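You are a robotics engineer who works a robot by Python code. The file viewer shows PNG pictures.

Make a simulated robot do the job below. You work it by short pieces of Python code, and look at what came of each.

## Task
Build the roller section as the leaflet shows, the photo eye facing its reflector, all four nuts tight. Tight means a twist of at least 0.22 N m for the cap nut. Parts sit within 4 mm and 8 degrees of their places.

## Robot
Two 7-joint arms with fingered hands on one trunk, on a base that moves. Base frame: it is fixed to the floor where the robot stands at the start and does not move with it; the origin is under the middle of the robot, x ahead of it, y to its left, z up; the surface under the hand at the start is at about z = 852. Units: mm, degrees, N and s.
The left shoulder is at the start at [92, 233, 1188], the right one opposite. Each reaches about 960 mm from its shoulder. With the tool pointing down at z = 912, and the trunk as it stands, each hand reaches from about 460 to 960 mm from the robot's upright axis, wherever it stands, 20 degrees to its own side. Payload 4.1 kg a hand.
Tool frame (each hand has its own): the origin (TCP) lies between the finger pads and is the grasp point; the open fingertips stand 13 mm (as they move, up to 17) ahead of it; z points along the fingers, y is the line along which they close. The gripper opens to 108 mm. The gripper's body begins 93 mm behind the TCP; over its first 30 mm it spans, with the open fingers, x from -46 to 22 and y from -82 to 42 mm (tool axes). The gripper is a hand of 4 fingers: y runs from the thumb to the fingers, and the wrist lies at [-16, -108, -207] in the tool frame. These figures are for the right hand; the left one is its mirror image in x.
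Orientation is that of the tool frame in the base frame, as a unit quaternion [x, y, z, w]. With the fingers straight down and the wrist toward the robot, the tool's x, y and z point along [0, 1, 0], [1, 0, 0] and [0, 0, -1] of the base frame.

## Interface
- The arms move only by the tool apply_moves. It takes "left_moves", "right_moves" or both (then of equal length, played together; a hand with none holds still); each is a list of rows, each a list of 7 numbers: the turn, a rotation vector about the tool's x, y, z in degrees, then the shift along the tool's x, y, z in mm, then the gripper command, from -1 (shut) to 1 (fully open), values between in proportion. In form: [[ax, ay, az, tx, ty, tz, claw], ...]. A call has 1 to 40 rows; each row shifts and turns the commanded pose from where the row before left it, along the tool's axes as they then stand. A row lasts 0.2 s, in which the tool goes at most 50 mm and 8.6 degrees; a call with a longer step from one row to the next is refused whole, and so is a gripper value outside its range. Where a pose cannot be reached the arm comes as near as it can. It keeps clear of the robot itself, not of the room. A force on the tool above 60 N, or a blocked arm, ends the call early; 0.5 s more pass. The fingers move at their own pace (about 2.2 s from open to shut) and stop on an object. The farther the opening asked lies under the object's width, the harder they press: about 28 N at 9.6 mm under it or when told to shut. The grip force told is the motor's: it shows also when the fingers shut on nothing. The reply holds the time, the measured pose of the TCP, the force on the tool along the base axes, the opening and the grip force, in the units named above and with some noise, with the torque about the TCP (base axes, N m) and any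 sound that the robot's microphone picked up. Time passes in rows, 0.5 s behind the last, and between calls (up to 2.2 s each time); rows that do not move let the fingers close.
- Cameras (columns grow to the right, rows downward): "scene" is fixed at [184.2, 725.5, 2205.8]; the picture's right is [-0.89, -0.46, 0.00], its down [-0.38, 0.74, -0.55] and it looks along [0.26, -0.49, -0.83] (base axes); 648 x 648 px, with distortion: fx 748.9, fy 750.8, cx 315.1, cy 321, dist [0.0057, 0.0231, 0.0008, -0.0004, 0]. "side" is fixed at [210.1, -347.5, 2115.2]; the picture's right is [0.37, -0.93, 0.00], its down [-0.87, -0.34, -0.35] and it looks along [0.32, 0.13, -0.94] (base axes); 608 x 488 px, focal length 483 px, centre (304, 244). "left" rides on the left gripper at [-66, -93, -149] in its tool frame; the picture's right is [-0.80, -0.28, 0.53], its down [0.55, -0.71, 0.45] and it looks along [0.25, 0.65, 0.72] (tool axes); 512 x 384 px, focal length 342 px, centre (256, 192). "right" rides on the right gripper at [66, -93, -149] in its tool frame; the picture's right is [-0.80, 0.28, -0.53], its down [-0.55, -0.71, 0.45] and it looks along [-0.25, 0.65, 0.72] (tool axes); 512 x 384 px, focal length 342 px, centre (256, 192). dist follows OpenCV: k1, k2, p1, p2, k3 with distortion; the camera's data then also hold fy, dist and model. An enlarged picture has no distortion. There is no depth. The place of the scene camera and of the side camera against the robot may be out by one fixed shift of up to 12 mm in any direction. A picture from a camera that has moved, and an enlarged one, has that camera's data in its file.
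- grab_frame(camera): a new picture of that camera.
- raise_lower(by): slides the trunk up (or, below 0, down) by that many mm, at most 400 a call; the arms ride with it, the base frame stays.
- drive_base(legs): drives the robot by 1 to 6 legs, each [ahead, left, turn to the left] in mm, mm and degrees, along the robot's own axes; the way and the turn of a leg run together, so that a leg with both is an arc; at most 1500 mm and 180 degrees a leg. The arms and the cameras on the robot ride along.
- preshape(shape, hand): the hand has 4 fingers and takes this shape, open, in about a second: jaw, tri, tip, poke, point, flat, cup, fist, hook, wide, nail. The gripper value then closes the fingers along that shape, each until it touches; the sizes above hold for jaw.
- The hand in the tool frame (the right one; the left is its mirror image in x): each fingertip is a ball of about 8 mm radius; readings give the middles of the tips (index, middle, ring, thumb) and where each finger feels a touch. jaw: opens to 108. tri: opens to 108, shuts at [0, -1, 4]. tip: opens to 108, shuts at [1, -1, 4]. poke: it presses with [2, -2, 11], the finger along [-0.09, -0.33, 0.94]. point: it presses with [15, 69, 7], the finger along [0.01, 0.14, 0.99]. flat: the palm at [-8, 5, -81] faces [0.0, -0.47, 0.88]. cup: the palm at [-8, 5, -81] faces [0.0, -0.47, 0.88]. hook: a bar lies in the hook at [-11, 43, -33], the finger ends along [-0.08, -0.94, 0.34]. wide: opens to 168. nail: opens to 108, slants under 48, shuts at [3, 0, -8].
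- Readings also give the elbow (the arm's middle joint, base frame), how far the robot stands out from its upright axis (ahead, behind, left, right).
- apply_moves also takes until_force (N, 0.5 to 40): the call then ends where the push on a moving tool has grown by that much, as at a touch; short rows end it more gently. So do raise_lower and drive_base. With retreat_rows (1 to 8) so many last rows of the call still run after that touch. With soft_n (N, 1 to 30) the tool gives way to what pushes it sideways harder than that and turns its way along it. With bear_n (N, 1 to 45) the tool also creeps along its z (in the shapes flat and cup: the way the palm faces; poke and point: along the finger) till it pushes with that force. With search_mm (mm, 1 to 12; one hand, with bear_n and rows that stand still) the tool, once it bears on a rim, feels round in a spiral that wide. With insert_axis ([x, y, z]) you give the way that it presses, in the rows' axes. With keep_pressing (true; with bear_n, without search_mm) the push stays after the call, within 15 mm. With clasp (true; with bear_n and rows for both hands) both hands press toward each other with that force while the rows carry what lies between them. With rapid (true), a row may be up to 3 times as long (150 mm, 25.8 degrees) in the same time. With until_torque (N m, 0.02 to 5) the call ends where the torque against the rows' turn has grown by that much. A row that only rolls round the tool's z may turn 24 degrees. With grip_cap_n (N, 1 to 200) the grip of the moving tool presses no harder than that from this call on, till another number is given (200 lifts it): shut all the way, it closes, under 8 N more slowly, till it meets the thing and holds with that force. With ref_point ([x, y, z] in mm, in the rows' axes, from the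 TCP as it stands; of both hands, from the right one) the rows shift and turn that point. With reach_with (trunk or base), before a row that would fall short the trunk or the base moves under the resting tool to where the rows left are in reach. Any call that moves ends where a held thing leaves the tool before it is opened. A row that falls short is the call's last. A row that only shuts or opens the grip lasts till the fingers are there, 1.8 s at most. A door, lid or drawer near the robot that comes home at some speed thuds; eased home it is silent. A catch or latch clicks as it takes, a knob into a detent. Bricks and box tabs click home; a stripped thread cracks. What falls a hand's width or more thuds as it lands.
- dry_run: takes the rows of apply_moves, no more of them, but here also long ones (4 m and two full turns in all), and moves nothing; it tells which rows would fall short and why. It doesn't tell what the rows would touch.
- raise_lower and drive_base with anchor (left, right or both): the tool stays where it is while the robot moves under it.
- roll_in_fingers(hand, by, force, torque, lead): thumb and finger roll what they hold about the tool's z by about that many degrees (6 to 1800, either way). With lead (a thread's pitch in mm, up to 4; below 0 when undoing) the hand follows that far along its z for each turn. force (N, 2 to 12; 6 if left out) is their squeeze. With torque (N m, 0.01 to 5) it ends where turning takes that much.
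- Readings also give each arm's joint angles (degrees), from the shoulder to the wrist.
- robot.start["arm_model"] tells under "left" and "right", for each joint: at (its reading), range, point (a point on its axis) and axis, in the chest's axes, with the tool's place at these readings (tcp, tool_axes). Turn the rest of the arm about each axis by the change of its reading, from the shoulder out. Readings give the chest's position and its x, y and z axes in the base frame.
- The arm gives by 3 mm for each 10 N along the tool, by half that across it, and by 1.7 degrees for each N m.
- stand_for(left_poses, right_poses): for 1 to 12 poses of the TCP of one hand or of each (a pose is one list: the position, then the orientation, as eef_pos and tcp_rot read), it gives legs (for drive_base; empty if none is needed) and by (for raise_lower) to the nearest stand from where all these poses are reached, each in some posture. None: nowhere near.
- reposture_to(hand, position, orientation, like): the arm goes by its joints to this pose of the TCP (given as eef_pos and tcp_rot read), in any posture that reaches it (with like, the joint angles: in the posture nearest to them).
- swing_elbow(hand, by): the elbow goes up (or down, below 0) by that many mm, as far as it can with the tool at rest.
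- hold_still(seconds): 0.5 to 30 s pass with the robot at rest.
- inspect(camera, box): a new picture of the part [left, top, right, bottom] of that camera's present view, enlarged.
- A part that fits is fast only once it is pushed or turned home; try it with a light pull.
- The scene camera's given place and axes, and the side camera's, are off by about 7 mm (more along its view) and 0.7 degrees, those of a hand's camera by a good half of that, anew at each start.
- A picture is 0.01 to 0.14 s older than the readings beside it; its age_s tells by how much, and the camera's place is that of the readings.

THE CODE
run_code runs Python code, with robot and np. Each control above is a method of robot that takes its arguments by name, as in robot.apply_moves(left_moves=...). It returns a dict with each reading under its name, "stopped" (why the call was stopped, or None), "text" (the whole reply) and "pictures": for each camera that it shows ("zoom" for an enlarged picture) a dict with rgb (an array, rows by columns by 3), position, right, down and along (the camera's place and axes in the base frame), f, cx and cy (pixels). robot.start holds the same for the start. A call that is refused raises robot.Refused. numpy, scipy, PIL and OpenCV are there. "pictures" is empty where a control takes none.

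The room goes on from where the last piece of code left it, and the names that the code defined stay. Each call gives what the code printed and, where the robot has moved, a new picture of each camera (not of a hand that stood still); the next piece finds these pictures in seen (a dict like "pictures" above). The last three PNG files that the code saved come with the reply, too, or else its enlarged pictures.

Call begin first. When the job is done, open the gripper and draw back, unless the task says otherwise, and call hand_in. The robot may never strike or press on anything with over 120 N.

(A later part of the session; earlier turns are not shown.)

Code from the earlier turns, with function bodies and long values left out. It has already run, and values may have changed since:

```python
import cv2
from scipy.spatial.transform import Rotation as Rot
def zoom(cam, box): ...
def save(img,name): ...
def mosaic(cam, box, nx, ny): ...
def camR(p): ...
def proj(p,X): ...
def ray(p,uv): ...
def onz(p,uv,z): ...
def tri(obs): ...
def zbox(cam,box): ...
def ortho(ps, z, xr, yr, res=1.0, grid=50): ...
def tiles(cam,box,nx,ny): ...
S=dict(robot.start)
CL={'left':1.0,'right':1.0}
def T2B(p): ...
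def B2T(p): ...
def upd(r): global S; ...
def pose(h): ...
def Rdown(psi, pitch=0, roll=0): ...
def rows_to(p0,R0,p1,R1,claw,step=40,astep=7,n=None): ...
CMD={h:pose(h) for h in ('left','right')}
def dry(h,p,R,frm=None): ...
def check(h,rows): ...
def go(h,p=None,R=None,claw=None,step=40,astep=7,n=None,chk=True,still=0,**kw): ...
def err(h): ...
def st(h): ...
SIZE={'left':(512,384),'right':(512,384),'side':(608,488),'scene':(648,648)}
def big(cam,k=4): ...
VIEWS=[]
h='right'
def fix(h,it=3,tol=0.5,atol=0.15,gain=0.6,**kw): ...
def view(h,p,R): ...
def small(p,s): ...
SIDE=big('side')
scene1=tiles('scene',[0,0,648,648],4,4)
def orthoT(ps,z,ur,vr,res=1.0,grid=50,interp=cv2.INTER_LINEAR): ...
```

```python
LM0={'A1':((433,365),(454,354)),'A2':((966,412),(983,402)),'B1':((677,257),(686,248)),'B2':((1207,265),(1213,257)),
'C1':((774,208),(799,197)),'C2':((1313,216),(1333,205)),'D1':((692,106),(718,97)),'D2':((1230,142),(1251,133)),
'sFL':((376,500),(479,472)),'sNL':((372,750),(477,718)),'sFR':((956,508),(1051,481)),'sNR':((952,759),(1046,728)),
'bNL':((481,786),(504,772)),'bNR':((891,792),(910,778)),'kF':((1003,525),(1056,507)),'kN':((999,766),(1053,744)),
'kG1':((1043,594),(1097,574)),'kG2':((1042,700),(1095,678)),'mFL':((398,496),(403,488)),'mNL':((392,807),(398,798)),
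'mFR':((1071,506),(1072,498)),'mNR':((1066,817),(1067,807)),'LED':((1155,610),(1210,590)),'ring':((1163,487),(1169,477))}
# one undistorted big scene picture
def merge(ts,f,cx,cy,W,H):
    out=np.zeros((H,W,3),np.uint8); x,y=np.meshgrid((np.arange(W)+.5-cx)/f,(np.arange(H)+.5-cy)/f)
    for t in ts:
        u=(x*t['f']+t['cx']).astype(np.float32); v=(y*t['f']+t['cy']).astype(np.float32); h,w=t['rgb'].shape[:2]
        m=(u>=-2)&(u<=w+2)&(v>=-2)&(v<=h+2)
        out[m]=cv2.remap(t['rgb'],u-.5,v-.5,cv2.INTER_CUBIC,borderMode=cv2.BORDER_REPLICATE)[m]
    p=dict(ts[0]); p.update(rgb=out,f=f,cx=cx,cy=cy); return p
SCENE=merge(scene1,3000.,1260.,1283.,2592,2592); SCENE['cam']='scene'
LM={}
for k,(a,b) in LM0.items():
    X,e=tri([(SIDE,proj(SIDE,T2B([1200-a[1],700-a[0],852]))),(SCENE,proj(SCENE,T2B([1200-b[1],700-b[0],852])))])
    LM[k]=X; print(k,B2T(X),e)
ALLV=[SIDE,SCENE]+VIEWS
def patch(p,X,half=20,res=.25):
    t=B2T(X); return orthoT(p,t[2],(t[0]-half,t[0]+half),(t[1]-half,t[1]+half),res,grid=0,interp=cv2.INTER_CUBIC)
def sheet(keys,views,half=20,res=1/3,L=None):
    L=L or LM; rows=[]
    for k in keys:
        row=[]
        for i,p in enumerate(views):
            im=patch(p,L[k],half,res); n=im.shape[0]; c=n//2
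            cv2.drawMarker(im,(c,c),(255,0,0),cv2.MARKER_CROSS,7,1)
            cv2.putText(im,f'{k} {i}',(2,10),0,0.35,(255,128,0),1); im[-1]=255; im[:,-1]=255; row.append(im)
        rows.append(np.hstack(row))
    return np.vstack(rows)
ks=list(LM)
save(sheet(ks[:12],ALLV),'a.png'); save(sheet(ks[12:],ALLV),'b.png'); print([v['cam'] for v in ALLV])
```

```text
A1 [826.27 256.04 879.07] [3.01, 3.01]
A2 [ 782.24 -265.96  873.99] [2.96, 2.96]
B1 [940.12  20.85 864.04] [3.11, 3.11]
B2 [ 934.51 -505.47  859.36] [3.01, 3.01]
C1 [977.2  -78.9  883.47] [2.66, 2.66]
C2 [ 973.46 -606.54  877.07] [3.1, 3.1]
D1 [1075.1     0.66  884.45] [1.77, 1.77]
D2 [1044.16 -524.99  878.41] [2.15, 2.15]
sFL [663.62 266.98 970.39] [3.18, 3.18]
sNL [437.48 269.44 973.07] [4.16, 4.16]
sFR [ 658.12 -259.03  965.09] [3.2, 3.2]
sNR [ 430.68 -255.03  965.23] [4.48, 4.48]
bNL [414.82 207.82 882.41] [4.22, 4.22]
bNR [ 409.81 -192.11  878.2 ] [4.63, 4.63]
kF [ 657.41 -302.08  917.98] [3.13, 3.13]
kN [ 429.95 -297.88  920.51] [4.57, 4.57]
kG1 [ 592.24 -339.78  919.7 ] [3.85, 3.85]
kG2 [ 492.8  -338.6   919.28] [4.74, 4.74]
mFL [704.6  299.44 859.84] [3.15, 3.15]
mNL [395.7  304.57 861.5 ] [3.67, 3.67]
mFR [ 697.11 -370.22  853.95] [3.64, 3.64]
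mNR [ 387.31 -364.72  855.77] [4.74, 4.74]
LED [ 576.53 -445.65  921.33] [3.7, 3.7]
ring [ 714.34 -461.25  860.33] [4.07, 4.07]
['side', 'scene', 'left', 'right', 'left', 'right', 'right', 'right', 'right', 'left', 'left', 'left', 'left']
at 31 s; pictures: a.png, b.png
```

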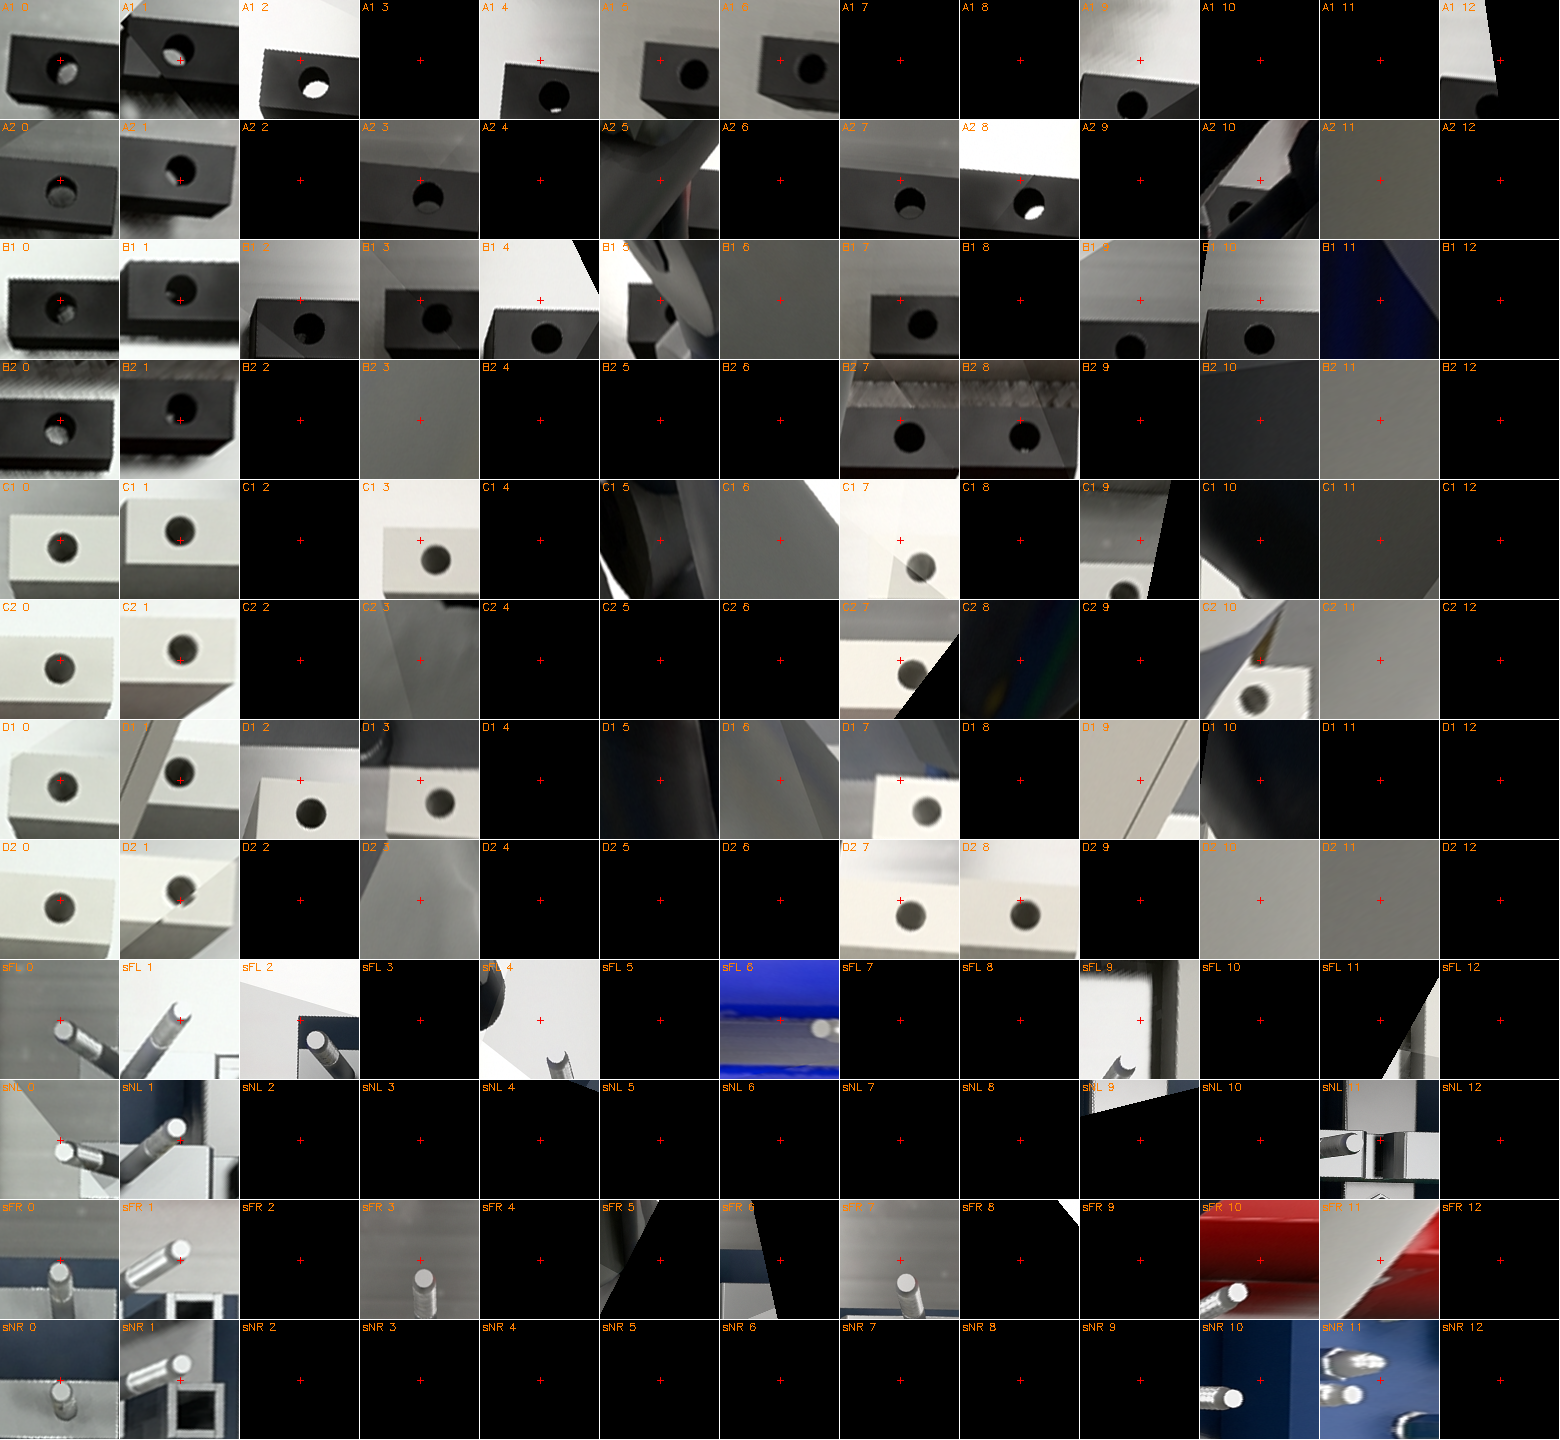

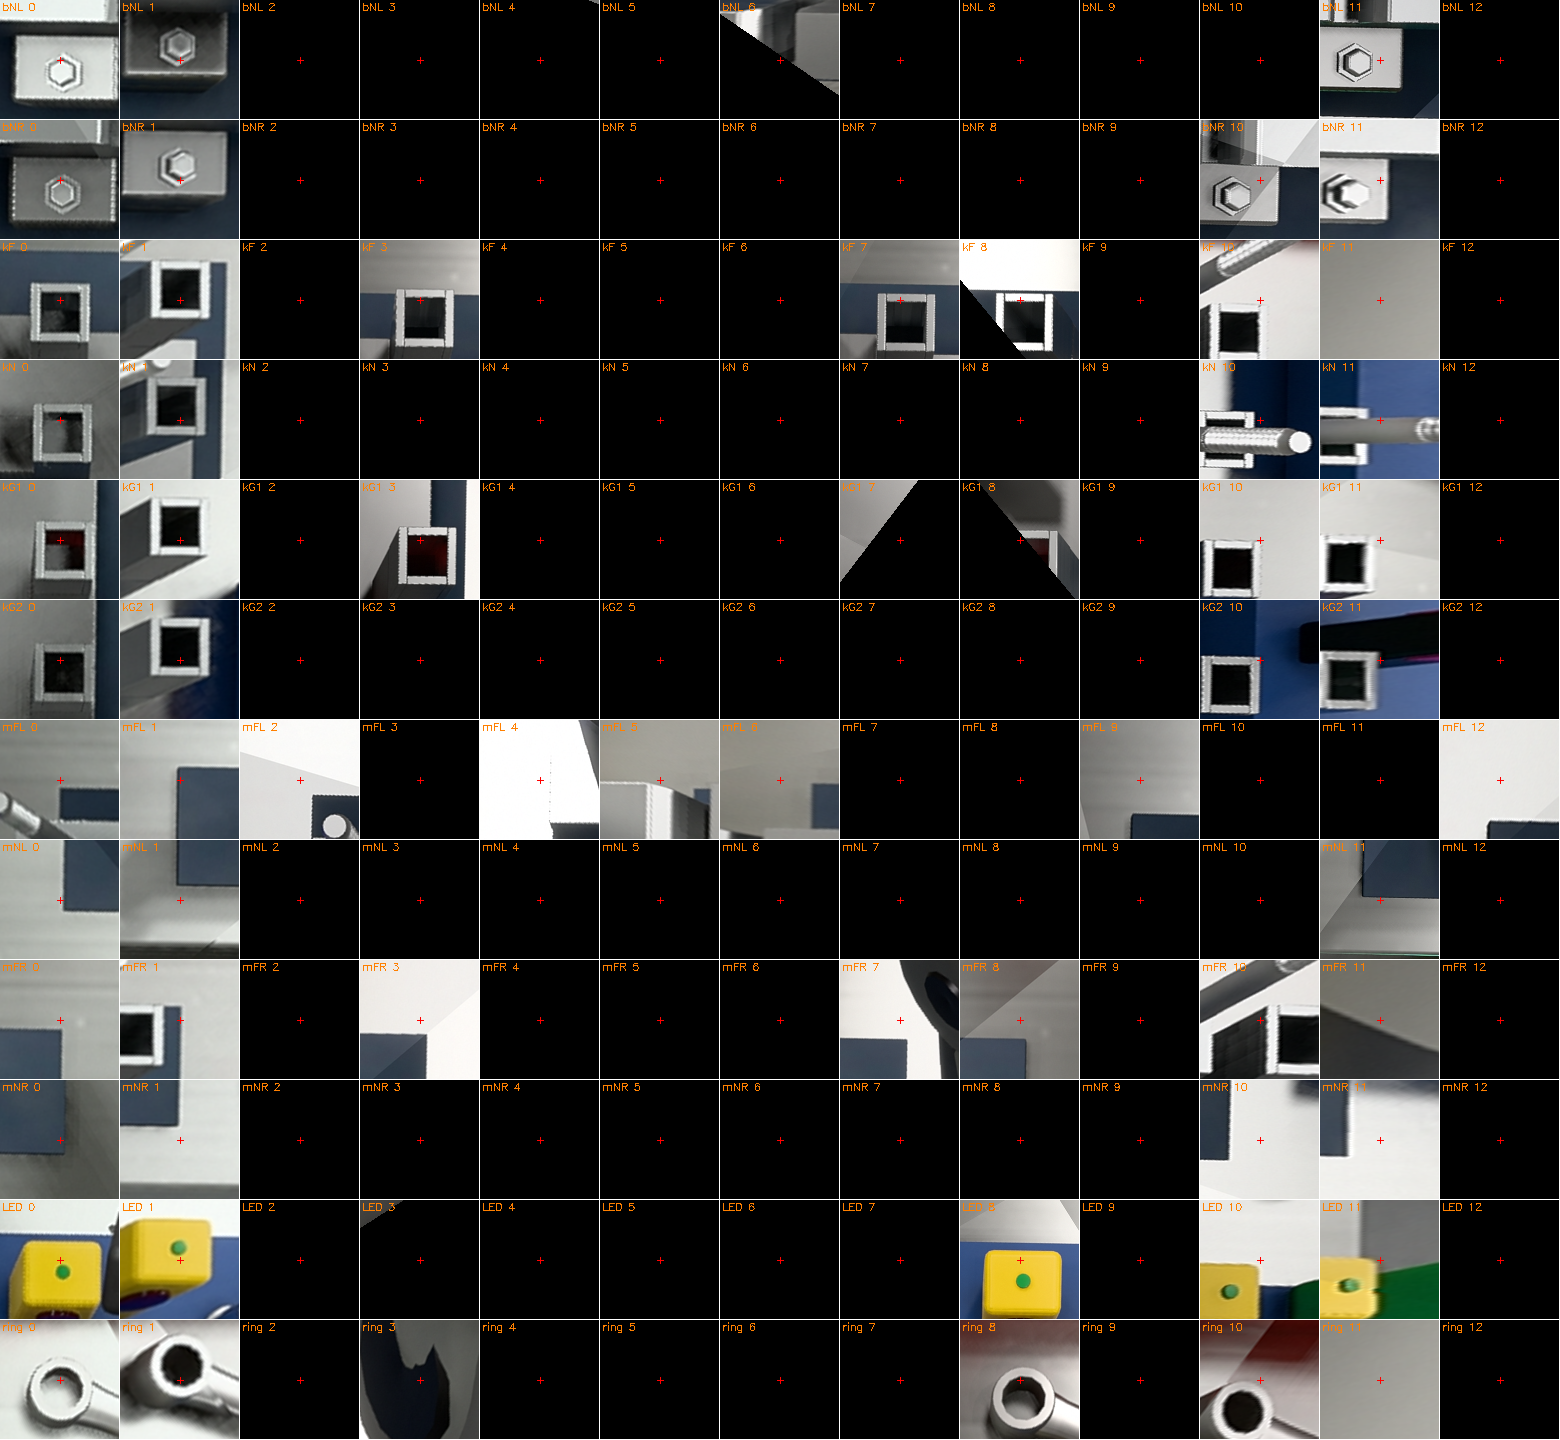

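```python
PA={'A1':[(62,68),(178,50),(314,82),(554,97),(694,74),(812,69),(1132,106)],
'A2':[(62,191),(181,171),(428,197),(910,203),(1029,204)],
'B1':[(61,307),(181,290),(309,328),(437,318),(547,338),(923,324),(1259,339)],
'B2':[(60,428),(182,409),(909,437),(1025,436)],
'C1':[(62,547),(180,531),(436,559),(921,567)],
'C2':[(60,668),(183,649),(912,674),(1253,700)],
'D1':[(63,787),(180,772),(311,813),(440,803),(927,811)],
'D2':[(60,908),(181,890),(911,916),(1025,915)],
'sFL':[(63,1030),(181,1011),(316,1040),(557,1055),(821,1028),(1128,1060)],
'sNL':[(64,1151),(176,1127),(1354,1142)],
'sFR':[(59,1272),(180,1250),(424,1278),(906,1283),(1238,1293)],
'sNR':[(61,1391),(182,1364),(1233,1398),(1353,1394)],
'bNL':[(63,72),(179,44),(1358,62)],'bNR':[(62,192),(181,165),(1236,196),(1355,193)],
'kF':[(60,312),(180,288),(425,318),(906,322),(1024,321),(1239,332)],'kN':[(62,433),(176,406)],
'kG1':[(64,550),(179,527),(427,555),(1231,569),(1345,564)],'kG2':[(64,673),(180,646),(1230,685),(1350,681)],
'mFL':[(60,788),(178,768),(312,796),(812,784),(1131,814),(1488,821)],'mNL':[(64,910),(177,885),(1363,897)],
'mFR':[(62,1029),(181,1007),(427,1034),(907,1039),(1026,1039)],'mNR':[(65,1154),(179,1126),(1230,1160),(1349,1156)],
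'LED':[(63,1272),(179,1247),(1023,1281),(1230,1291),(1349,1285)],'ring':[(58,1388),(181,1365),(1024,1398),(1243,1411)]}
OBS=[]
for k,l in PA.items():
    for x,y in l:
        i=x//120; t=B2T(LM[k])+np.array([-(y%120-60)/3,-(x%120-60)/3,0])
        OBS.append((k,i,proj(ALLV[i],T2B(t))))
from scipy.optimize import least_squares
cams=['side','scene','left','right']
def corr(p,c):
    # c: shift (camera axes) and turn (camera axes, deg)
    R=camR(p); q=dict(p); q['position']=np.asarray(p['position'])+R@c[:3]
    R2=R@Rot.from_rotvec(np.radians(c[3:6])).as_matrix(); q['right'],q['down'],q['along']=R2.T; return q
def BA(OBS,ALLV,LM,sp=0.3,sa=0.05):
    ks=sorted({o[0] for o in OBS}); nv=len(ALLV)
    x0=np.concatenate([np.zeros(24+6*nv)]+[LM[k] for k in ks])
    def unpack(x):
        C={c:x[6*i:6*i+6] for i,c in enumerate(cams)}; V=x[24:24+6*nv].reshape(-1,6); L={k:x[24+6*nv+3*i:27+6*nv+3*i] for i,k in enumerate(ks)}
        return C,V,L
    def res(x):
        C,V,L=unpack(x); vs=[corr(p,C[p['cam']]+V[i]) for i,p in enumerate(ALLV)]
        r=[(proj(vs[i],L[k])-uv)/0.7 for k,i,uv in OBS]
        pr=[C[c]/(np.array([10,10,10,.7,.7,.7]) if c in('side','scene') else np.array([3,3,3,.4,.4,.4])) for c in cams]
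        pv=[V[i]/(np.array([sp]*3+[sa]*3)*(1 if p['cam'] in('left','right') else .01)) for i,p in enumerate(ALLV)]
        return np.concatenate(r+pr+pv)
    s=least_squares(res,x0,loss='soft_l1',f_scale=2,x_scale='jac')
    C,V,L=unpack(s.x); r=s.fun[:2*len(OBS)].reshape(-1,2)*0.7
    cov=np.linalg.inv(s.jac.T@s.jac); sd=np.sqrt(np.diag(cov))
    print('rms px',np.sqrt((r**2).mean()),'max',np.abs(r).max())
    for i,c in enumerate(cams): print(c,C[c],'sd',sd[6*i:6*i+6])
    print(V)
    for i,k in enumerate(ks): print(k,B2T(L[k]),sd[24+6*nv+3*i:27+6*nv+3*i])
    return C,V,L
CAL,VV,L1=BA(OBS,ALLV,LM)
```

```text
rms px 0.28215712093410267 max 1.3519939779187098
side [-0.95  3.78  9.02  0.09  0.11  0.17] sd [2.1  2.46 2.35 0.1  0.09 0.06]
scene [ 5.45  4.16 -3.12 -0.03  0.02  0.17] sd [1.96 2.27 2.39 0.07 0.07 0.06]
left [-1.96 -4.7   1.04 -0.29 -0.09 -0.1 ] sd [1.24 1.14 1.62 0.07 0.06 0.05]
right [ 0.33 -0.83  2.24  0.   -0.2   0.14] sd [1.35 1.19 1.68 0.07 0.08 0.06]
[[-0.    0.    0.    0.    0.    0.  ]
 [ 0.    0.   -0.   -0.    0.    0.  ]
 [ 0.3  -0.03  0.15 -0.02  0.07  0.03]
 [-0.19  0.26 -0.02 -0.06 -0.02  0.02]
 [ 0.03  0.26 -0.09 -0.01  0.04  0.01]
 [-0.19 -0.07 -0.07  0.03 -0.07 -0.02]
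 [ 0.06  0.07  0.01 -0.02  0.02  0.01]
 [ 0.42 -0.32 -0.04  0.04  0.07 -0.01]
 [-0.03  0.04  0.15  0.   -0.   -0.  ]
 [-0.25 -0.08 -0.03  0.01 -0.1  -0.02]
 [-0.19 -0.1  -0.09  0.01 -0.05 -0.06]
 [ 0.17 -0.06  0.06  0.    0.05  0.04]
 [-0.07 -0.01  0.02 -0.   -0.02 -0.01]]
A1 [826.25 253.93 871.66] [0.55 0.53 2.28]
A2 [ 776.88 -267.36  871.98] [0.77 0.64 2.3 ]
B1 [937.82  18.05 859.89] [0.77 0.6  2.27]
B2 [ 927.68 -505.24  859.87] [1.15 1.   2.44]
C1 [974.61 -81.96 878.95] [0.88 0.66 2.31]
C2 [ 965.31 -605.27  878.63] [1.22 1.18 2.45]
D1 [1073.37   -2.87  879.15] [0.95 0.71 2.31]
D2 [1036.54 -524.92  878.87] [1.29 1.08 2.45]
LED [ 571.48 -445.72  919.07] [0.71 0.77 2.3 ]
bNL [413.85 206.49 875.27] [0.41 0.49 2.32]
bNR [ 406.53 -192.75  875.37] [0.53 0.67 2.28]
kF [ 652.08 -302.37  916.64] [0.66 0.63 2.26]
kG1 [ 588.42 -341.14  916.23] [0.66 0.7  2.28]
kG2 [ 488.45 -339.43  916.38] [0.63 0.79 2.29]
kN [ 426.19 -298.15  916.46] [0.65 0.8  2.4 ]
mFL [704.44 298.24 852.57] [0.46 0.48 2.28]
mFR [ 692.61 -370.87  852.24] [0.77 0.71 2.34]
mNL [395.47 303.75 852.17] [0.43 0.45 2.39]
mNR [ 383.34 -365.55  852.15] [0.66 0.82 2.31]
ring [ 709.39 -461.04  859.86] [0.84 0.83 2.35]
sFL [662.31 264.14 963.75] [0.39 0.41 2.24]
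sFR [ 652.61 -259.36  963.82] [0.63 0.61 2.25]
sNL [437.08 268.32 963.74] [0.39 0.49 2.31]
sNR [ 427.26 -255.4   963.45] [0.56 0.73 2.26]
at 31 s; pictures: none, as the robot has not moved
```

```python
TH=np.radians(-12.863)
RT=np.array([[np.cos(TH),-np.sin(TH),0],[np.sin(TH),np.cos(TH),0],[0,0,1]])
PSI0=np.degrees(TH)
def RdT(psi,pitch=0,roll=0): return Rdown(psi+PSI0,pitch,roll)
for k in L1: print(k,B2T(L1[k]))
def cal(p,cam=None):
    cam=cam or p['cam']; q=corr(p,CAL[cam]); q['cam']=cam; return q
CV=[corr(p,CAL[p['cam']]+VV[i]) for i,p in enumerate(ALLV)]
a=orthoT(CV[0],916.4,(400,700),(-360,320),.45,grid=20); b=orthoT(CV[1],916.4,(400,700),(-360,320),.45,grid=20)
save(np.vstack([a,b]),'a.png')
a=orthoT(CV[0],885,(390,870),(340,640),.5,grid=20); b=orthoT(CV[1],885,(390,870),(340,640),.5,grid=20); c=orthoT(CV[12],885,(390,870),(340,640),.5,grid=20)
save(np.hstack([a,b,c]),'b.png')
```

```text
A1 [821.39 269.22 871.66]
A2 [ 781.7  -252.9   871.98]
B1 [937.32  35.44 859.89]
B2 [ 936.89 -487.94  859.87]
C1 [975.96 -63.86 878.95]
C2 [ 976.37 -587.26  878.63]
D1 [1073.24   17.04  879.15]
D2 [1046.1  -505.6   878.87]
LED [ 579.65 -435.04  919.07]
bNL [409.95 214.14 875.27]
bNR [ 410.03 -185.17  875.37]
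kF [ 657.58 -290.22  916.64]
kG1 [ 594.65 -330.17  916.23]
kG2 [ 494.67 -330.31  916.38]
kN [ 431.65 -290.19  916.46]
mFL [698.78 311.26 852.57]
mFR [ 699.38 -357.96  852.24]
mNL [389.76 311.03 852.17]
mNR [ 390.06 -358.38  852.15]
ring [ 717.82 -447.8   859.86]
sFL [657.3  276.38 963.75]
sFR [ 657.31 -247.21  963.82]
sNL [432.03 276.39 963.74]
sNR [ 431.92 -247.43  963.45]
at 31 s; pictures: a.png, b.png
```

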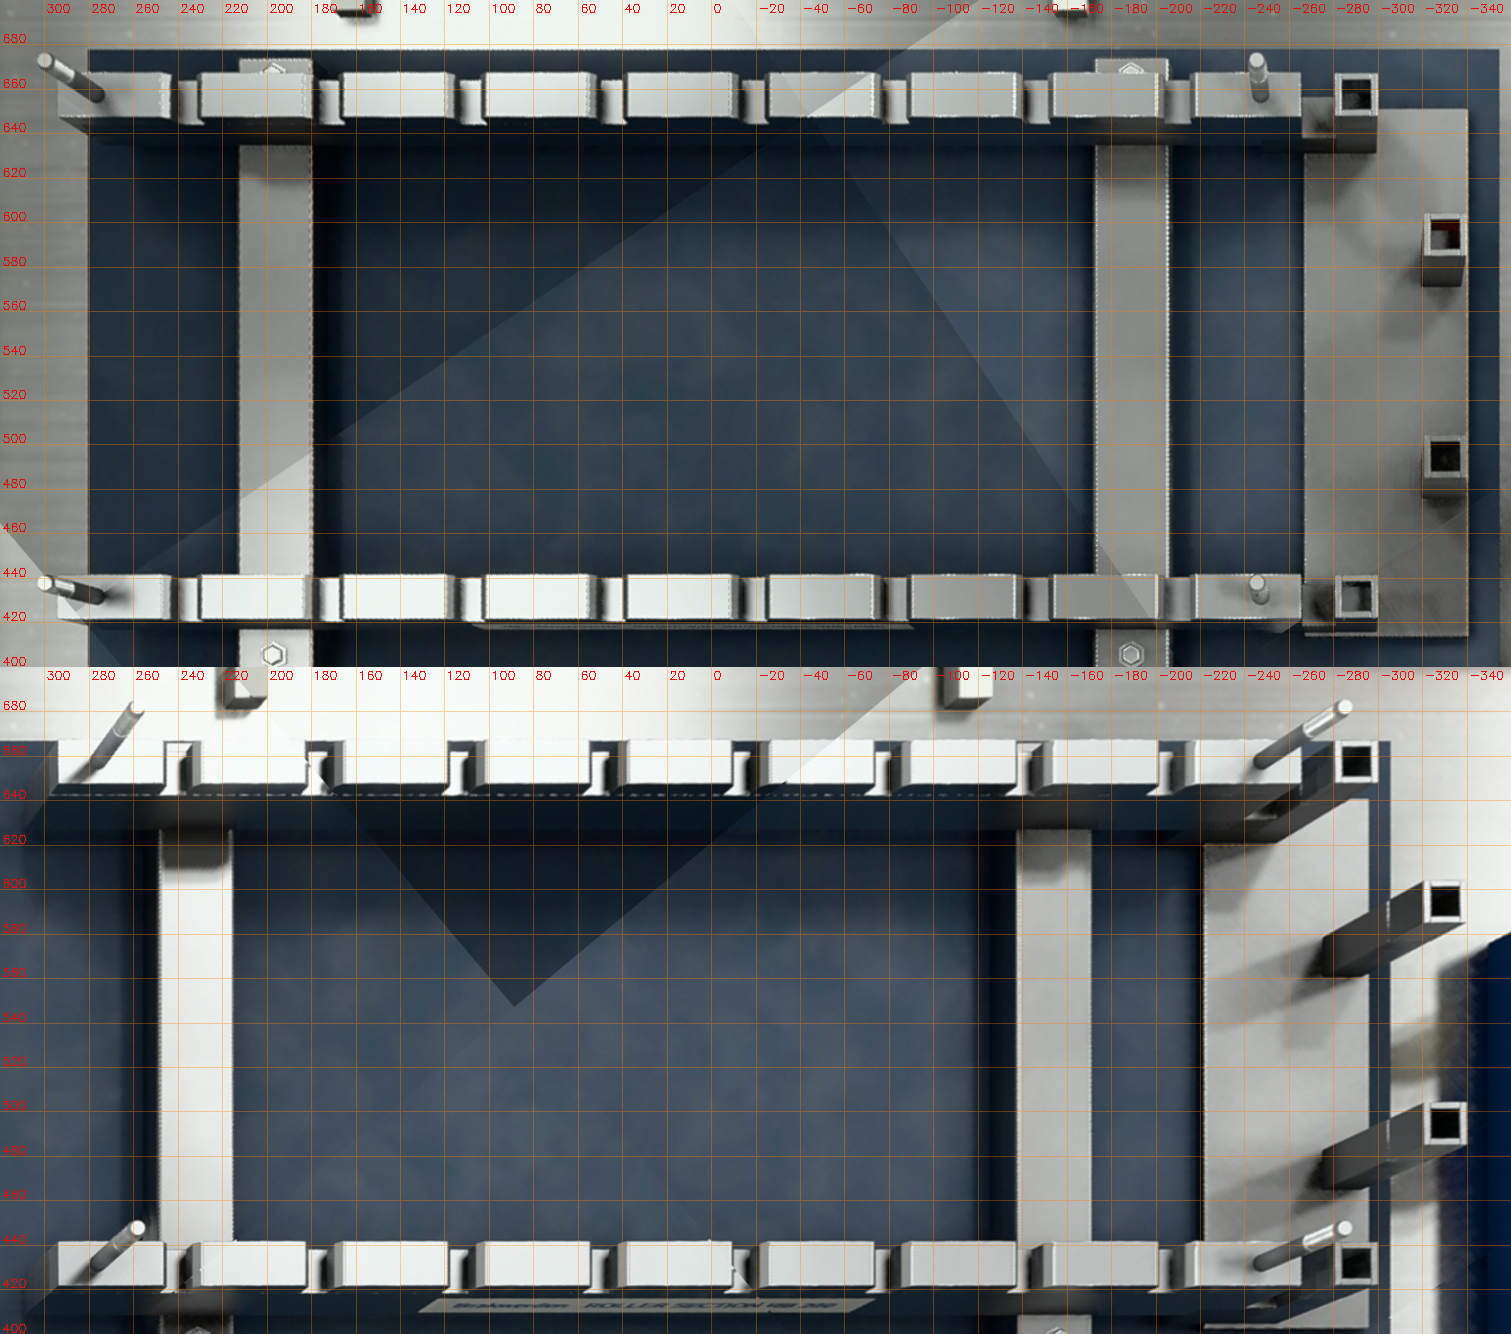

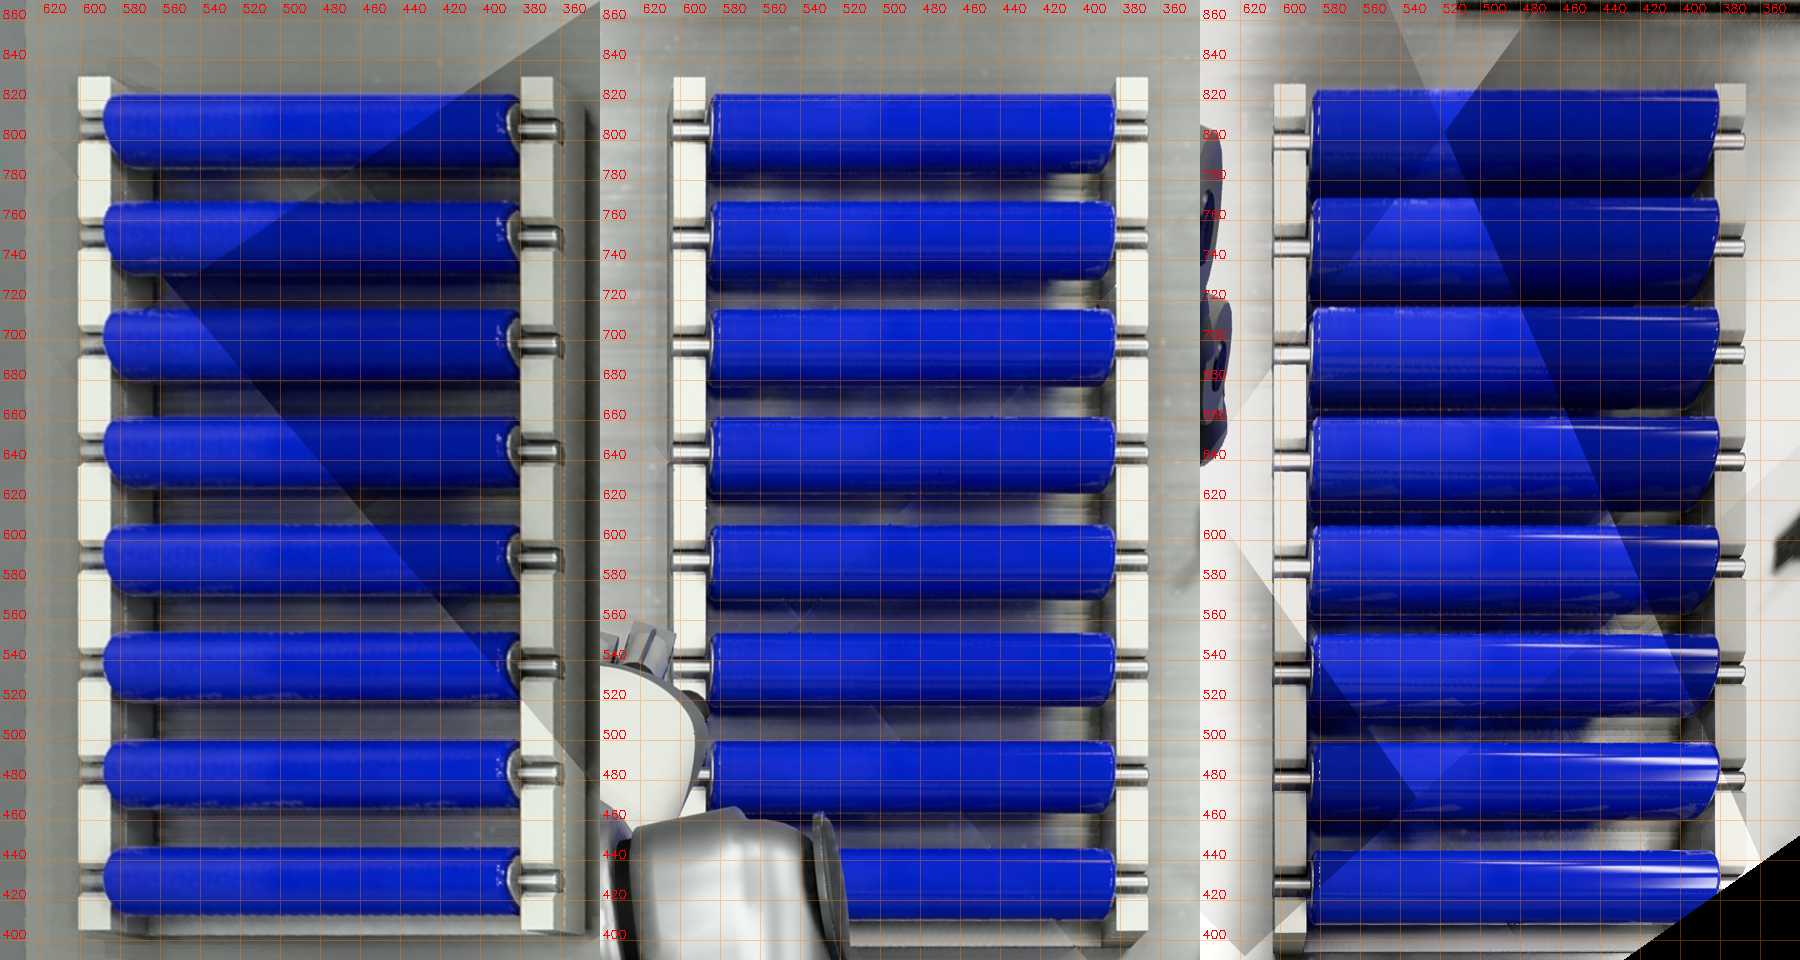

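```python
def zc(cam,box): return cal(zoom(cam,box),cam)
def look(cam,XT,k=6):
    W,H=SIZE[cam]
    base=CAMS[cam] if cam in CAMS else cal(robot.grab_frame(camera=cam)['pictures'][cam],cam)
    u,v=proj(base,T2B(XT)); w=W/k; h=H/k
    l=np.clip(u-w/2,0,W-w); t=np.clip(v-h/2,0,H-h)
    return zc(cam,[round(l),round(t),round(l+w),round(t+h)])
CAMS={c:cal(robot.start['pictures'][c],c) for c in ('side','scene')}
def gT(h,pT=None,R=None,gap=None,**kw):
    return go(h,None if pT is None else T2B(pT),R,None if gap is None else gap/54-1,**kw)
def hs(ims):
    ims=[i['rgb'] if isinstance(i,dict) else i for i in ims]; H=max(i.shape[0] for i in ims)
    return np.hstack([np.pad(i,((0,H-i.shape[0]),(0,0),(0,0))) for i in ims])
def vs(ims):
    ims=[i['rgb'] if isinstance(i,dict) else i for i in ims]; W=max(i.shape[1] for i in ims)
    return np.vstack([np.pad(i,((0,0),(0,W-i.shape[1]),(0,0))) for i in ims])
gT('left',[430,480,1000],RdT(0),gap=42,still=5); st('left'); print(S['left_fingertips'],S['left_joint angles'])
save(hs([look('side',[430,480,1030],5),look('scene',[430,480,1030],4),robot.grab_frame(camera='left')['pictures']['left']]),'a.png')
rows=[]
for zz in (878,):
    rows.append(hs([orthoT(CV[i],zz,(400,560),(355,415),.2,grid=10) for i in (0,1,12,9)]))
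    rows.append(hs([orthoT(CV[i],zz,(720,840),(555,615),.2,grid=10) for i in (0,1,12,9)]))
save(vs(rows),'b.png')
```

```text
left T [431.75 476.99 998.6 ] err [ 1.75 -3.01 -1.4 ] [ 0.41 -0.04  0.04] F [-0.02  0.1  -0.2 ] M [ 0.02  0.01 -0.02] gap 40.7 grip 0.1
[[-9.3, 27.9, 4.2], [9.8, 29.4, 4.0], [26.6, 30.2, 0.4], [1.9, -28.9, 3.6]] [23.1, 92.1, -22.4, 136.5, 65.5, -60.0, 47.1]
at 34 s; pictures: scene, left, side, a.png, b.png
```

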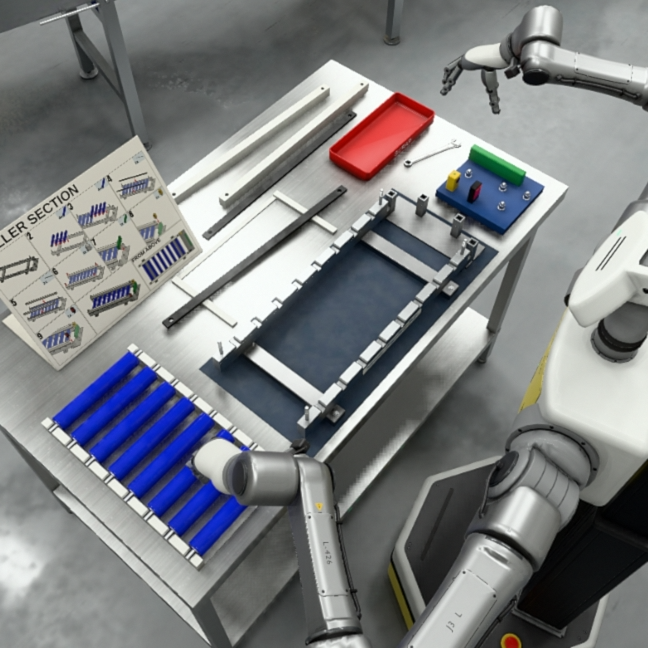

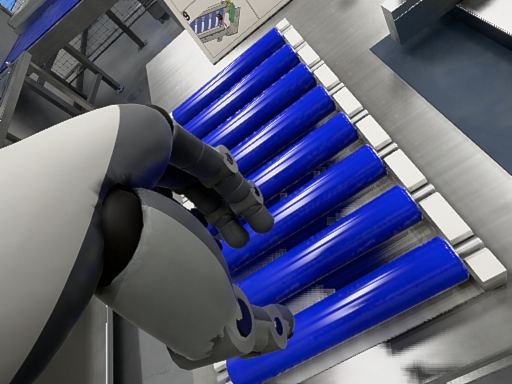

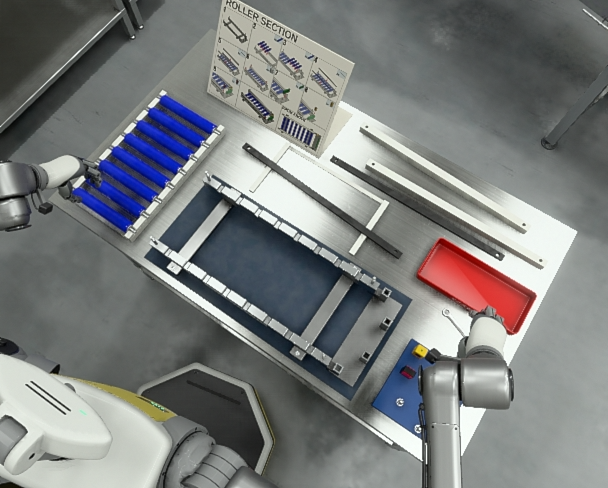

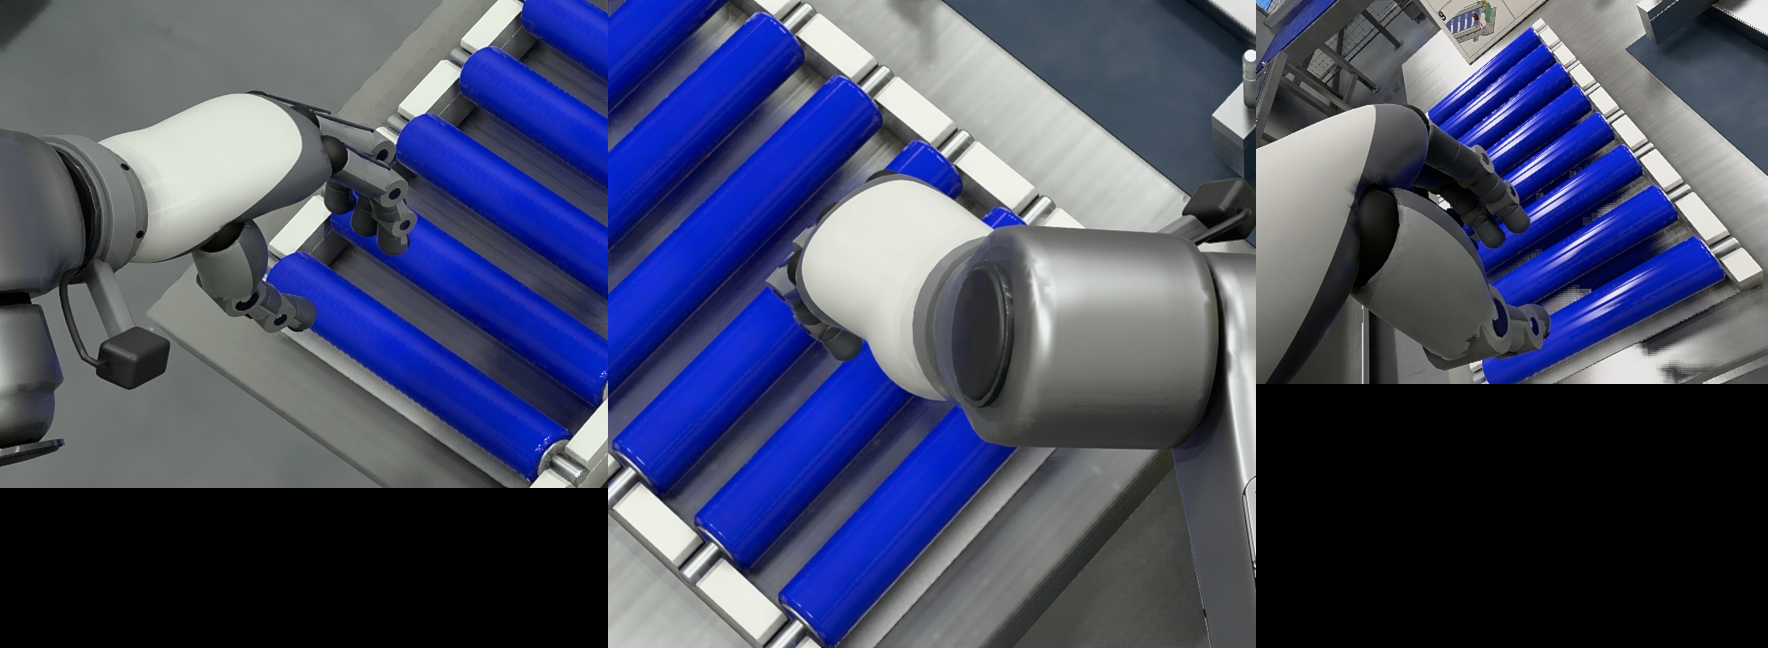

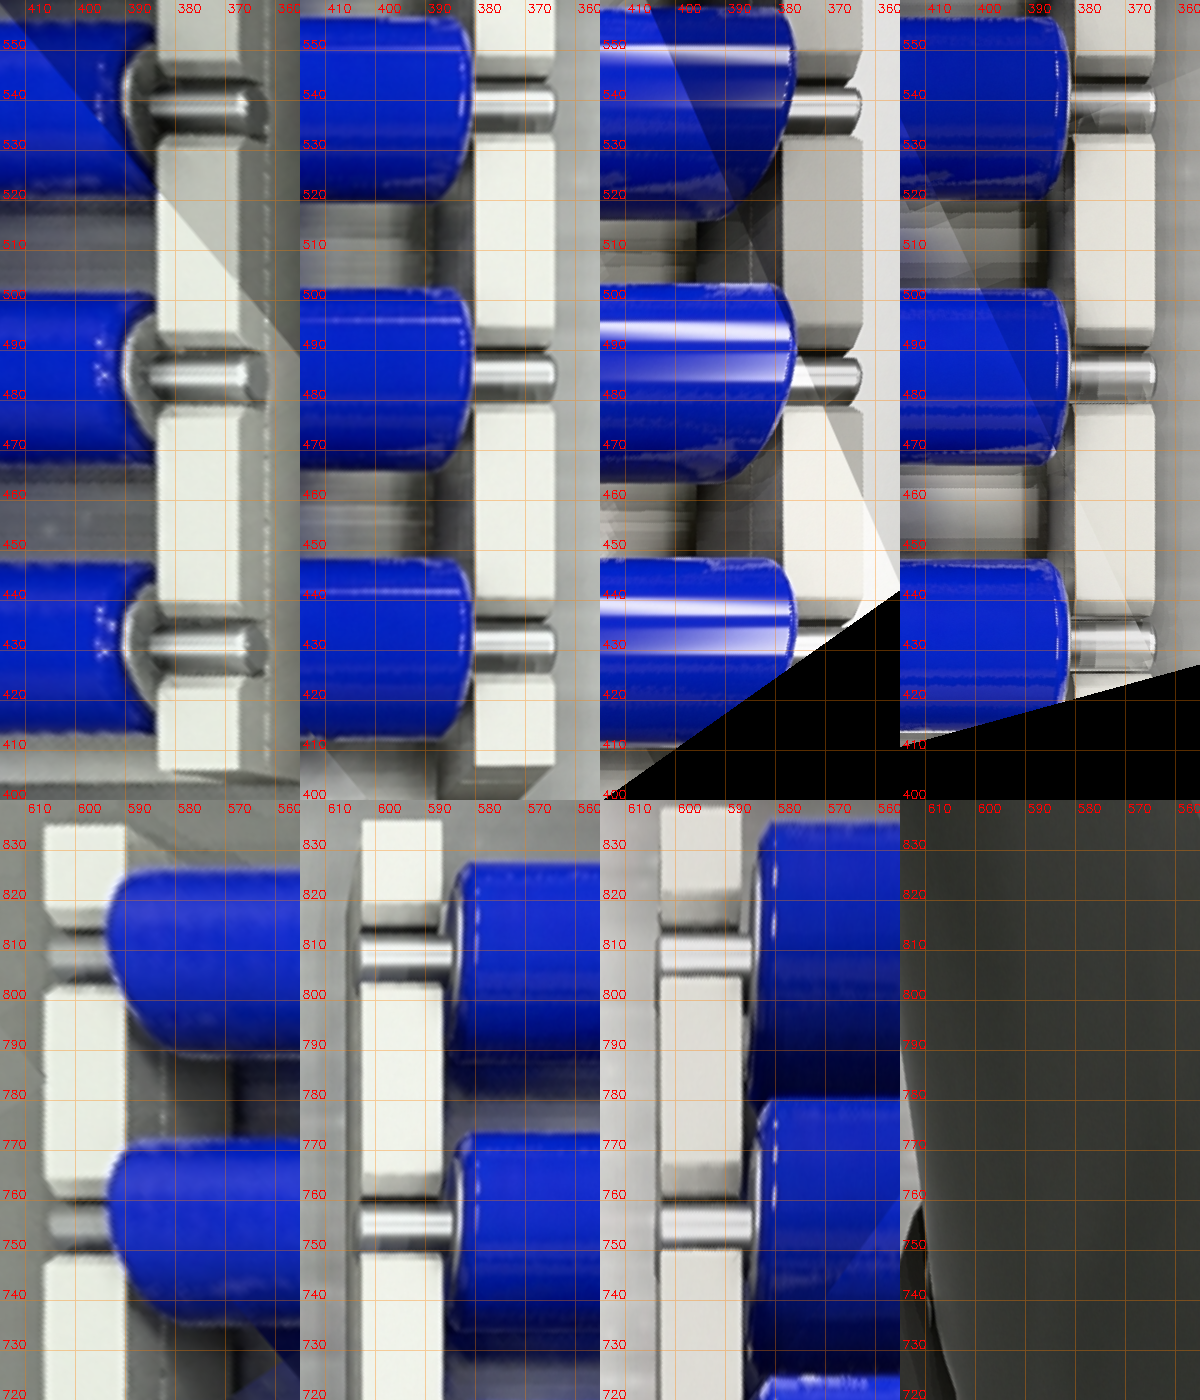

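```python
RU=[430.3+53.9*i for i in range(8)]; RV=486.2; RZ=877.8
SLOT=[14.55+(3.5-i)*63.9 for i in range(8)]; UC=544.65
h='left'
gT(h,[RU[0]-.5,RV-3,915],RdT(0),gap=40,still=2); fix(h); st(h)
gT(h,[RU[0]-.5,RV-3,878],step=5,until_force=5); st(h); fix(h,2); st(h)
print(S['text'])
save(hs([look('side',[430,486,890],6),look('left',[430,486,880],2)]),'a.png')
```

```text
left T [429.9  482.82 914.9 ] err [ 0.1  -0.38 -0.1 ] [-0.25  0.05  0.11] F [-0.03  1.02  0.6 ] M [0.01 0.   0.  ] gap 39.5 grip 0.1
STOPPED: stopped in row 8 (left hand): the force on the tool changed by as much as was asked; the commanded pose now lies on the row's line, as far along as the tool got
left T [430.8  483.85 889.3 ] err [0. 0. 0.] [0. 0. 0.] F [-0.73  0.96  0.6 ] M [-0.01 -0.03  0.02] gap 38.5 grip 0.0
left T [430.8  483.85 889.3 ] err [0. 0. 0.] [0. 0. 0.] F [-0.73  0.96  0.6 ] M [-0.01 -0.03  0.02] gap 38.5 grip 0.0
time: 38.4
left_eef_pos: [527.7, 375.8, 889.3]
left_tcp_rot: [0.781, 0.624, 0.002, 0.002]
left_wrist_force: [-0.5, 1.1, 0.6]
left_ft_torque: [-0.02, -0.03, 0.02]
left_finger_gap: 38.5
left_grip_force: 0.0
left_shape: jaw
left_fingertips: [[-9.3, 26.7, 3.7], [9.7, 27.5, 4.1], [26.9, 28.7, 0.5], [2.4, -27.2, 2.9]]
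left_touch: [-, [10.3, 46.8, -0.2], -, -]
left_joint angles: [13.5, 82.7, -28.6, 132.9, 47.6, -55.1, 47.5]
left_elbow: [140.0, 610.8, 1118.8]
right_eef_pos: [479.9, -597.9, 1099.6]
right_tcp_rot: [0.767, 0.641, 0.001, -0.004]
right_wrist_force: [0.7, -0.3, 0.3]
right_ft_torque: [0.01, -0.03, -0.03]
right_finger_gap: 107.7
right_grip_force: 0.1
right_shape: jaw
right_fingertips: [[9.7, 60.5, 3.9], [-9.8, 62.3, 3.7], [-27.6, 62.2, 0.2], [-7.0, -61.6, 2.5]]
right_joint angles: [-37.2, 94.3, 49.8, 115.9, 83.8, -67.8, 32.4]
right_elbow: [36.0, -618.9, 1224.9]
left joints allow a turn about the tool's z of: [220.0, -110.0]
trunk travel left (down, up): [-675.0, 265.0]
robot x, y, heading: [-2.2, 2.2, -0.1]
stands out: [596.0, 289.0, 688.0, 689.0]
chest position: [2.3, -0.4, 1169.1]
chest axes: [[1.0, 0.0, -0.0019], [0.0, 1.0, 0.0005], [0.0019, -0.0005, 1.0]]
stopped in row 8 (left hand): the force on the tool changed by as much as was asked; the commanded pose now lies on the row's line, as far along as the tool got
at 38 s; pictures: scene, left, side, a.png
```

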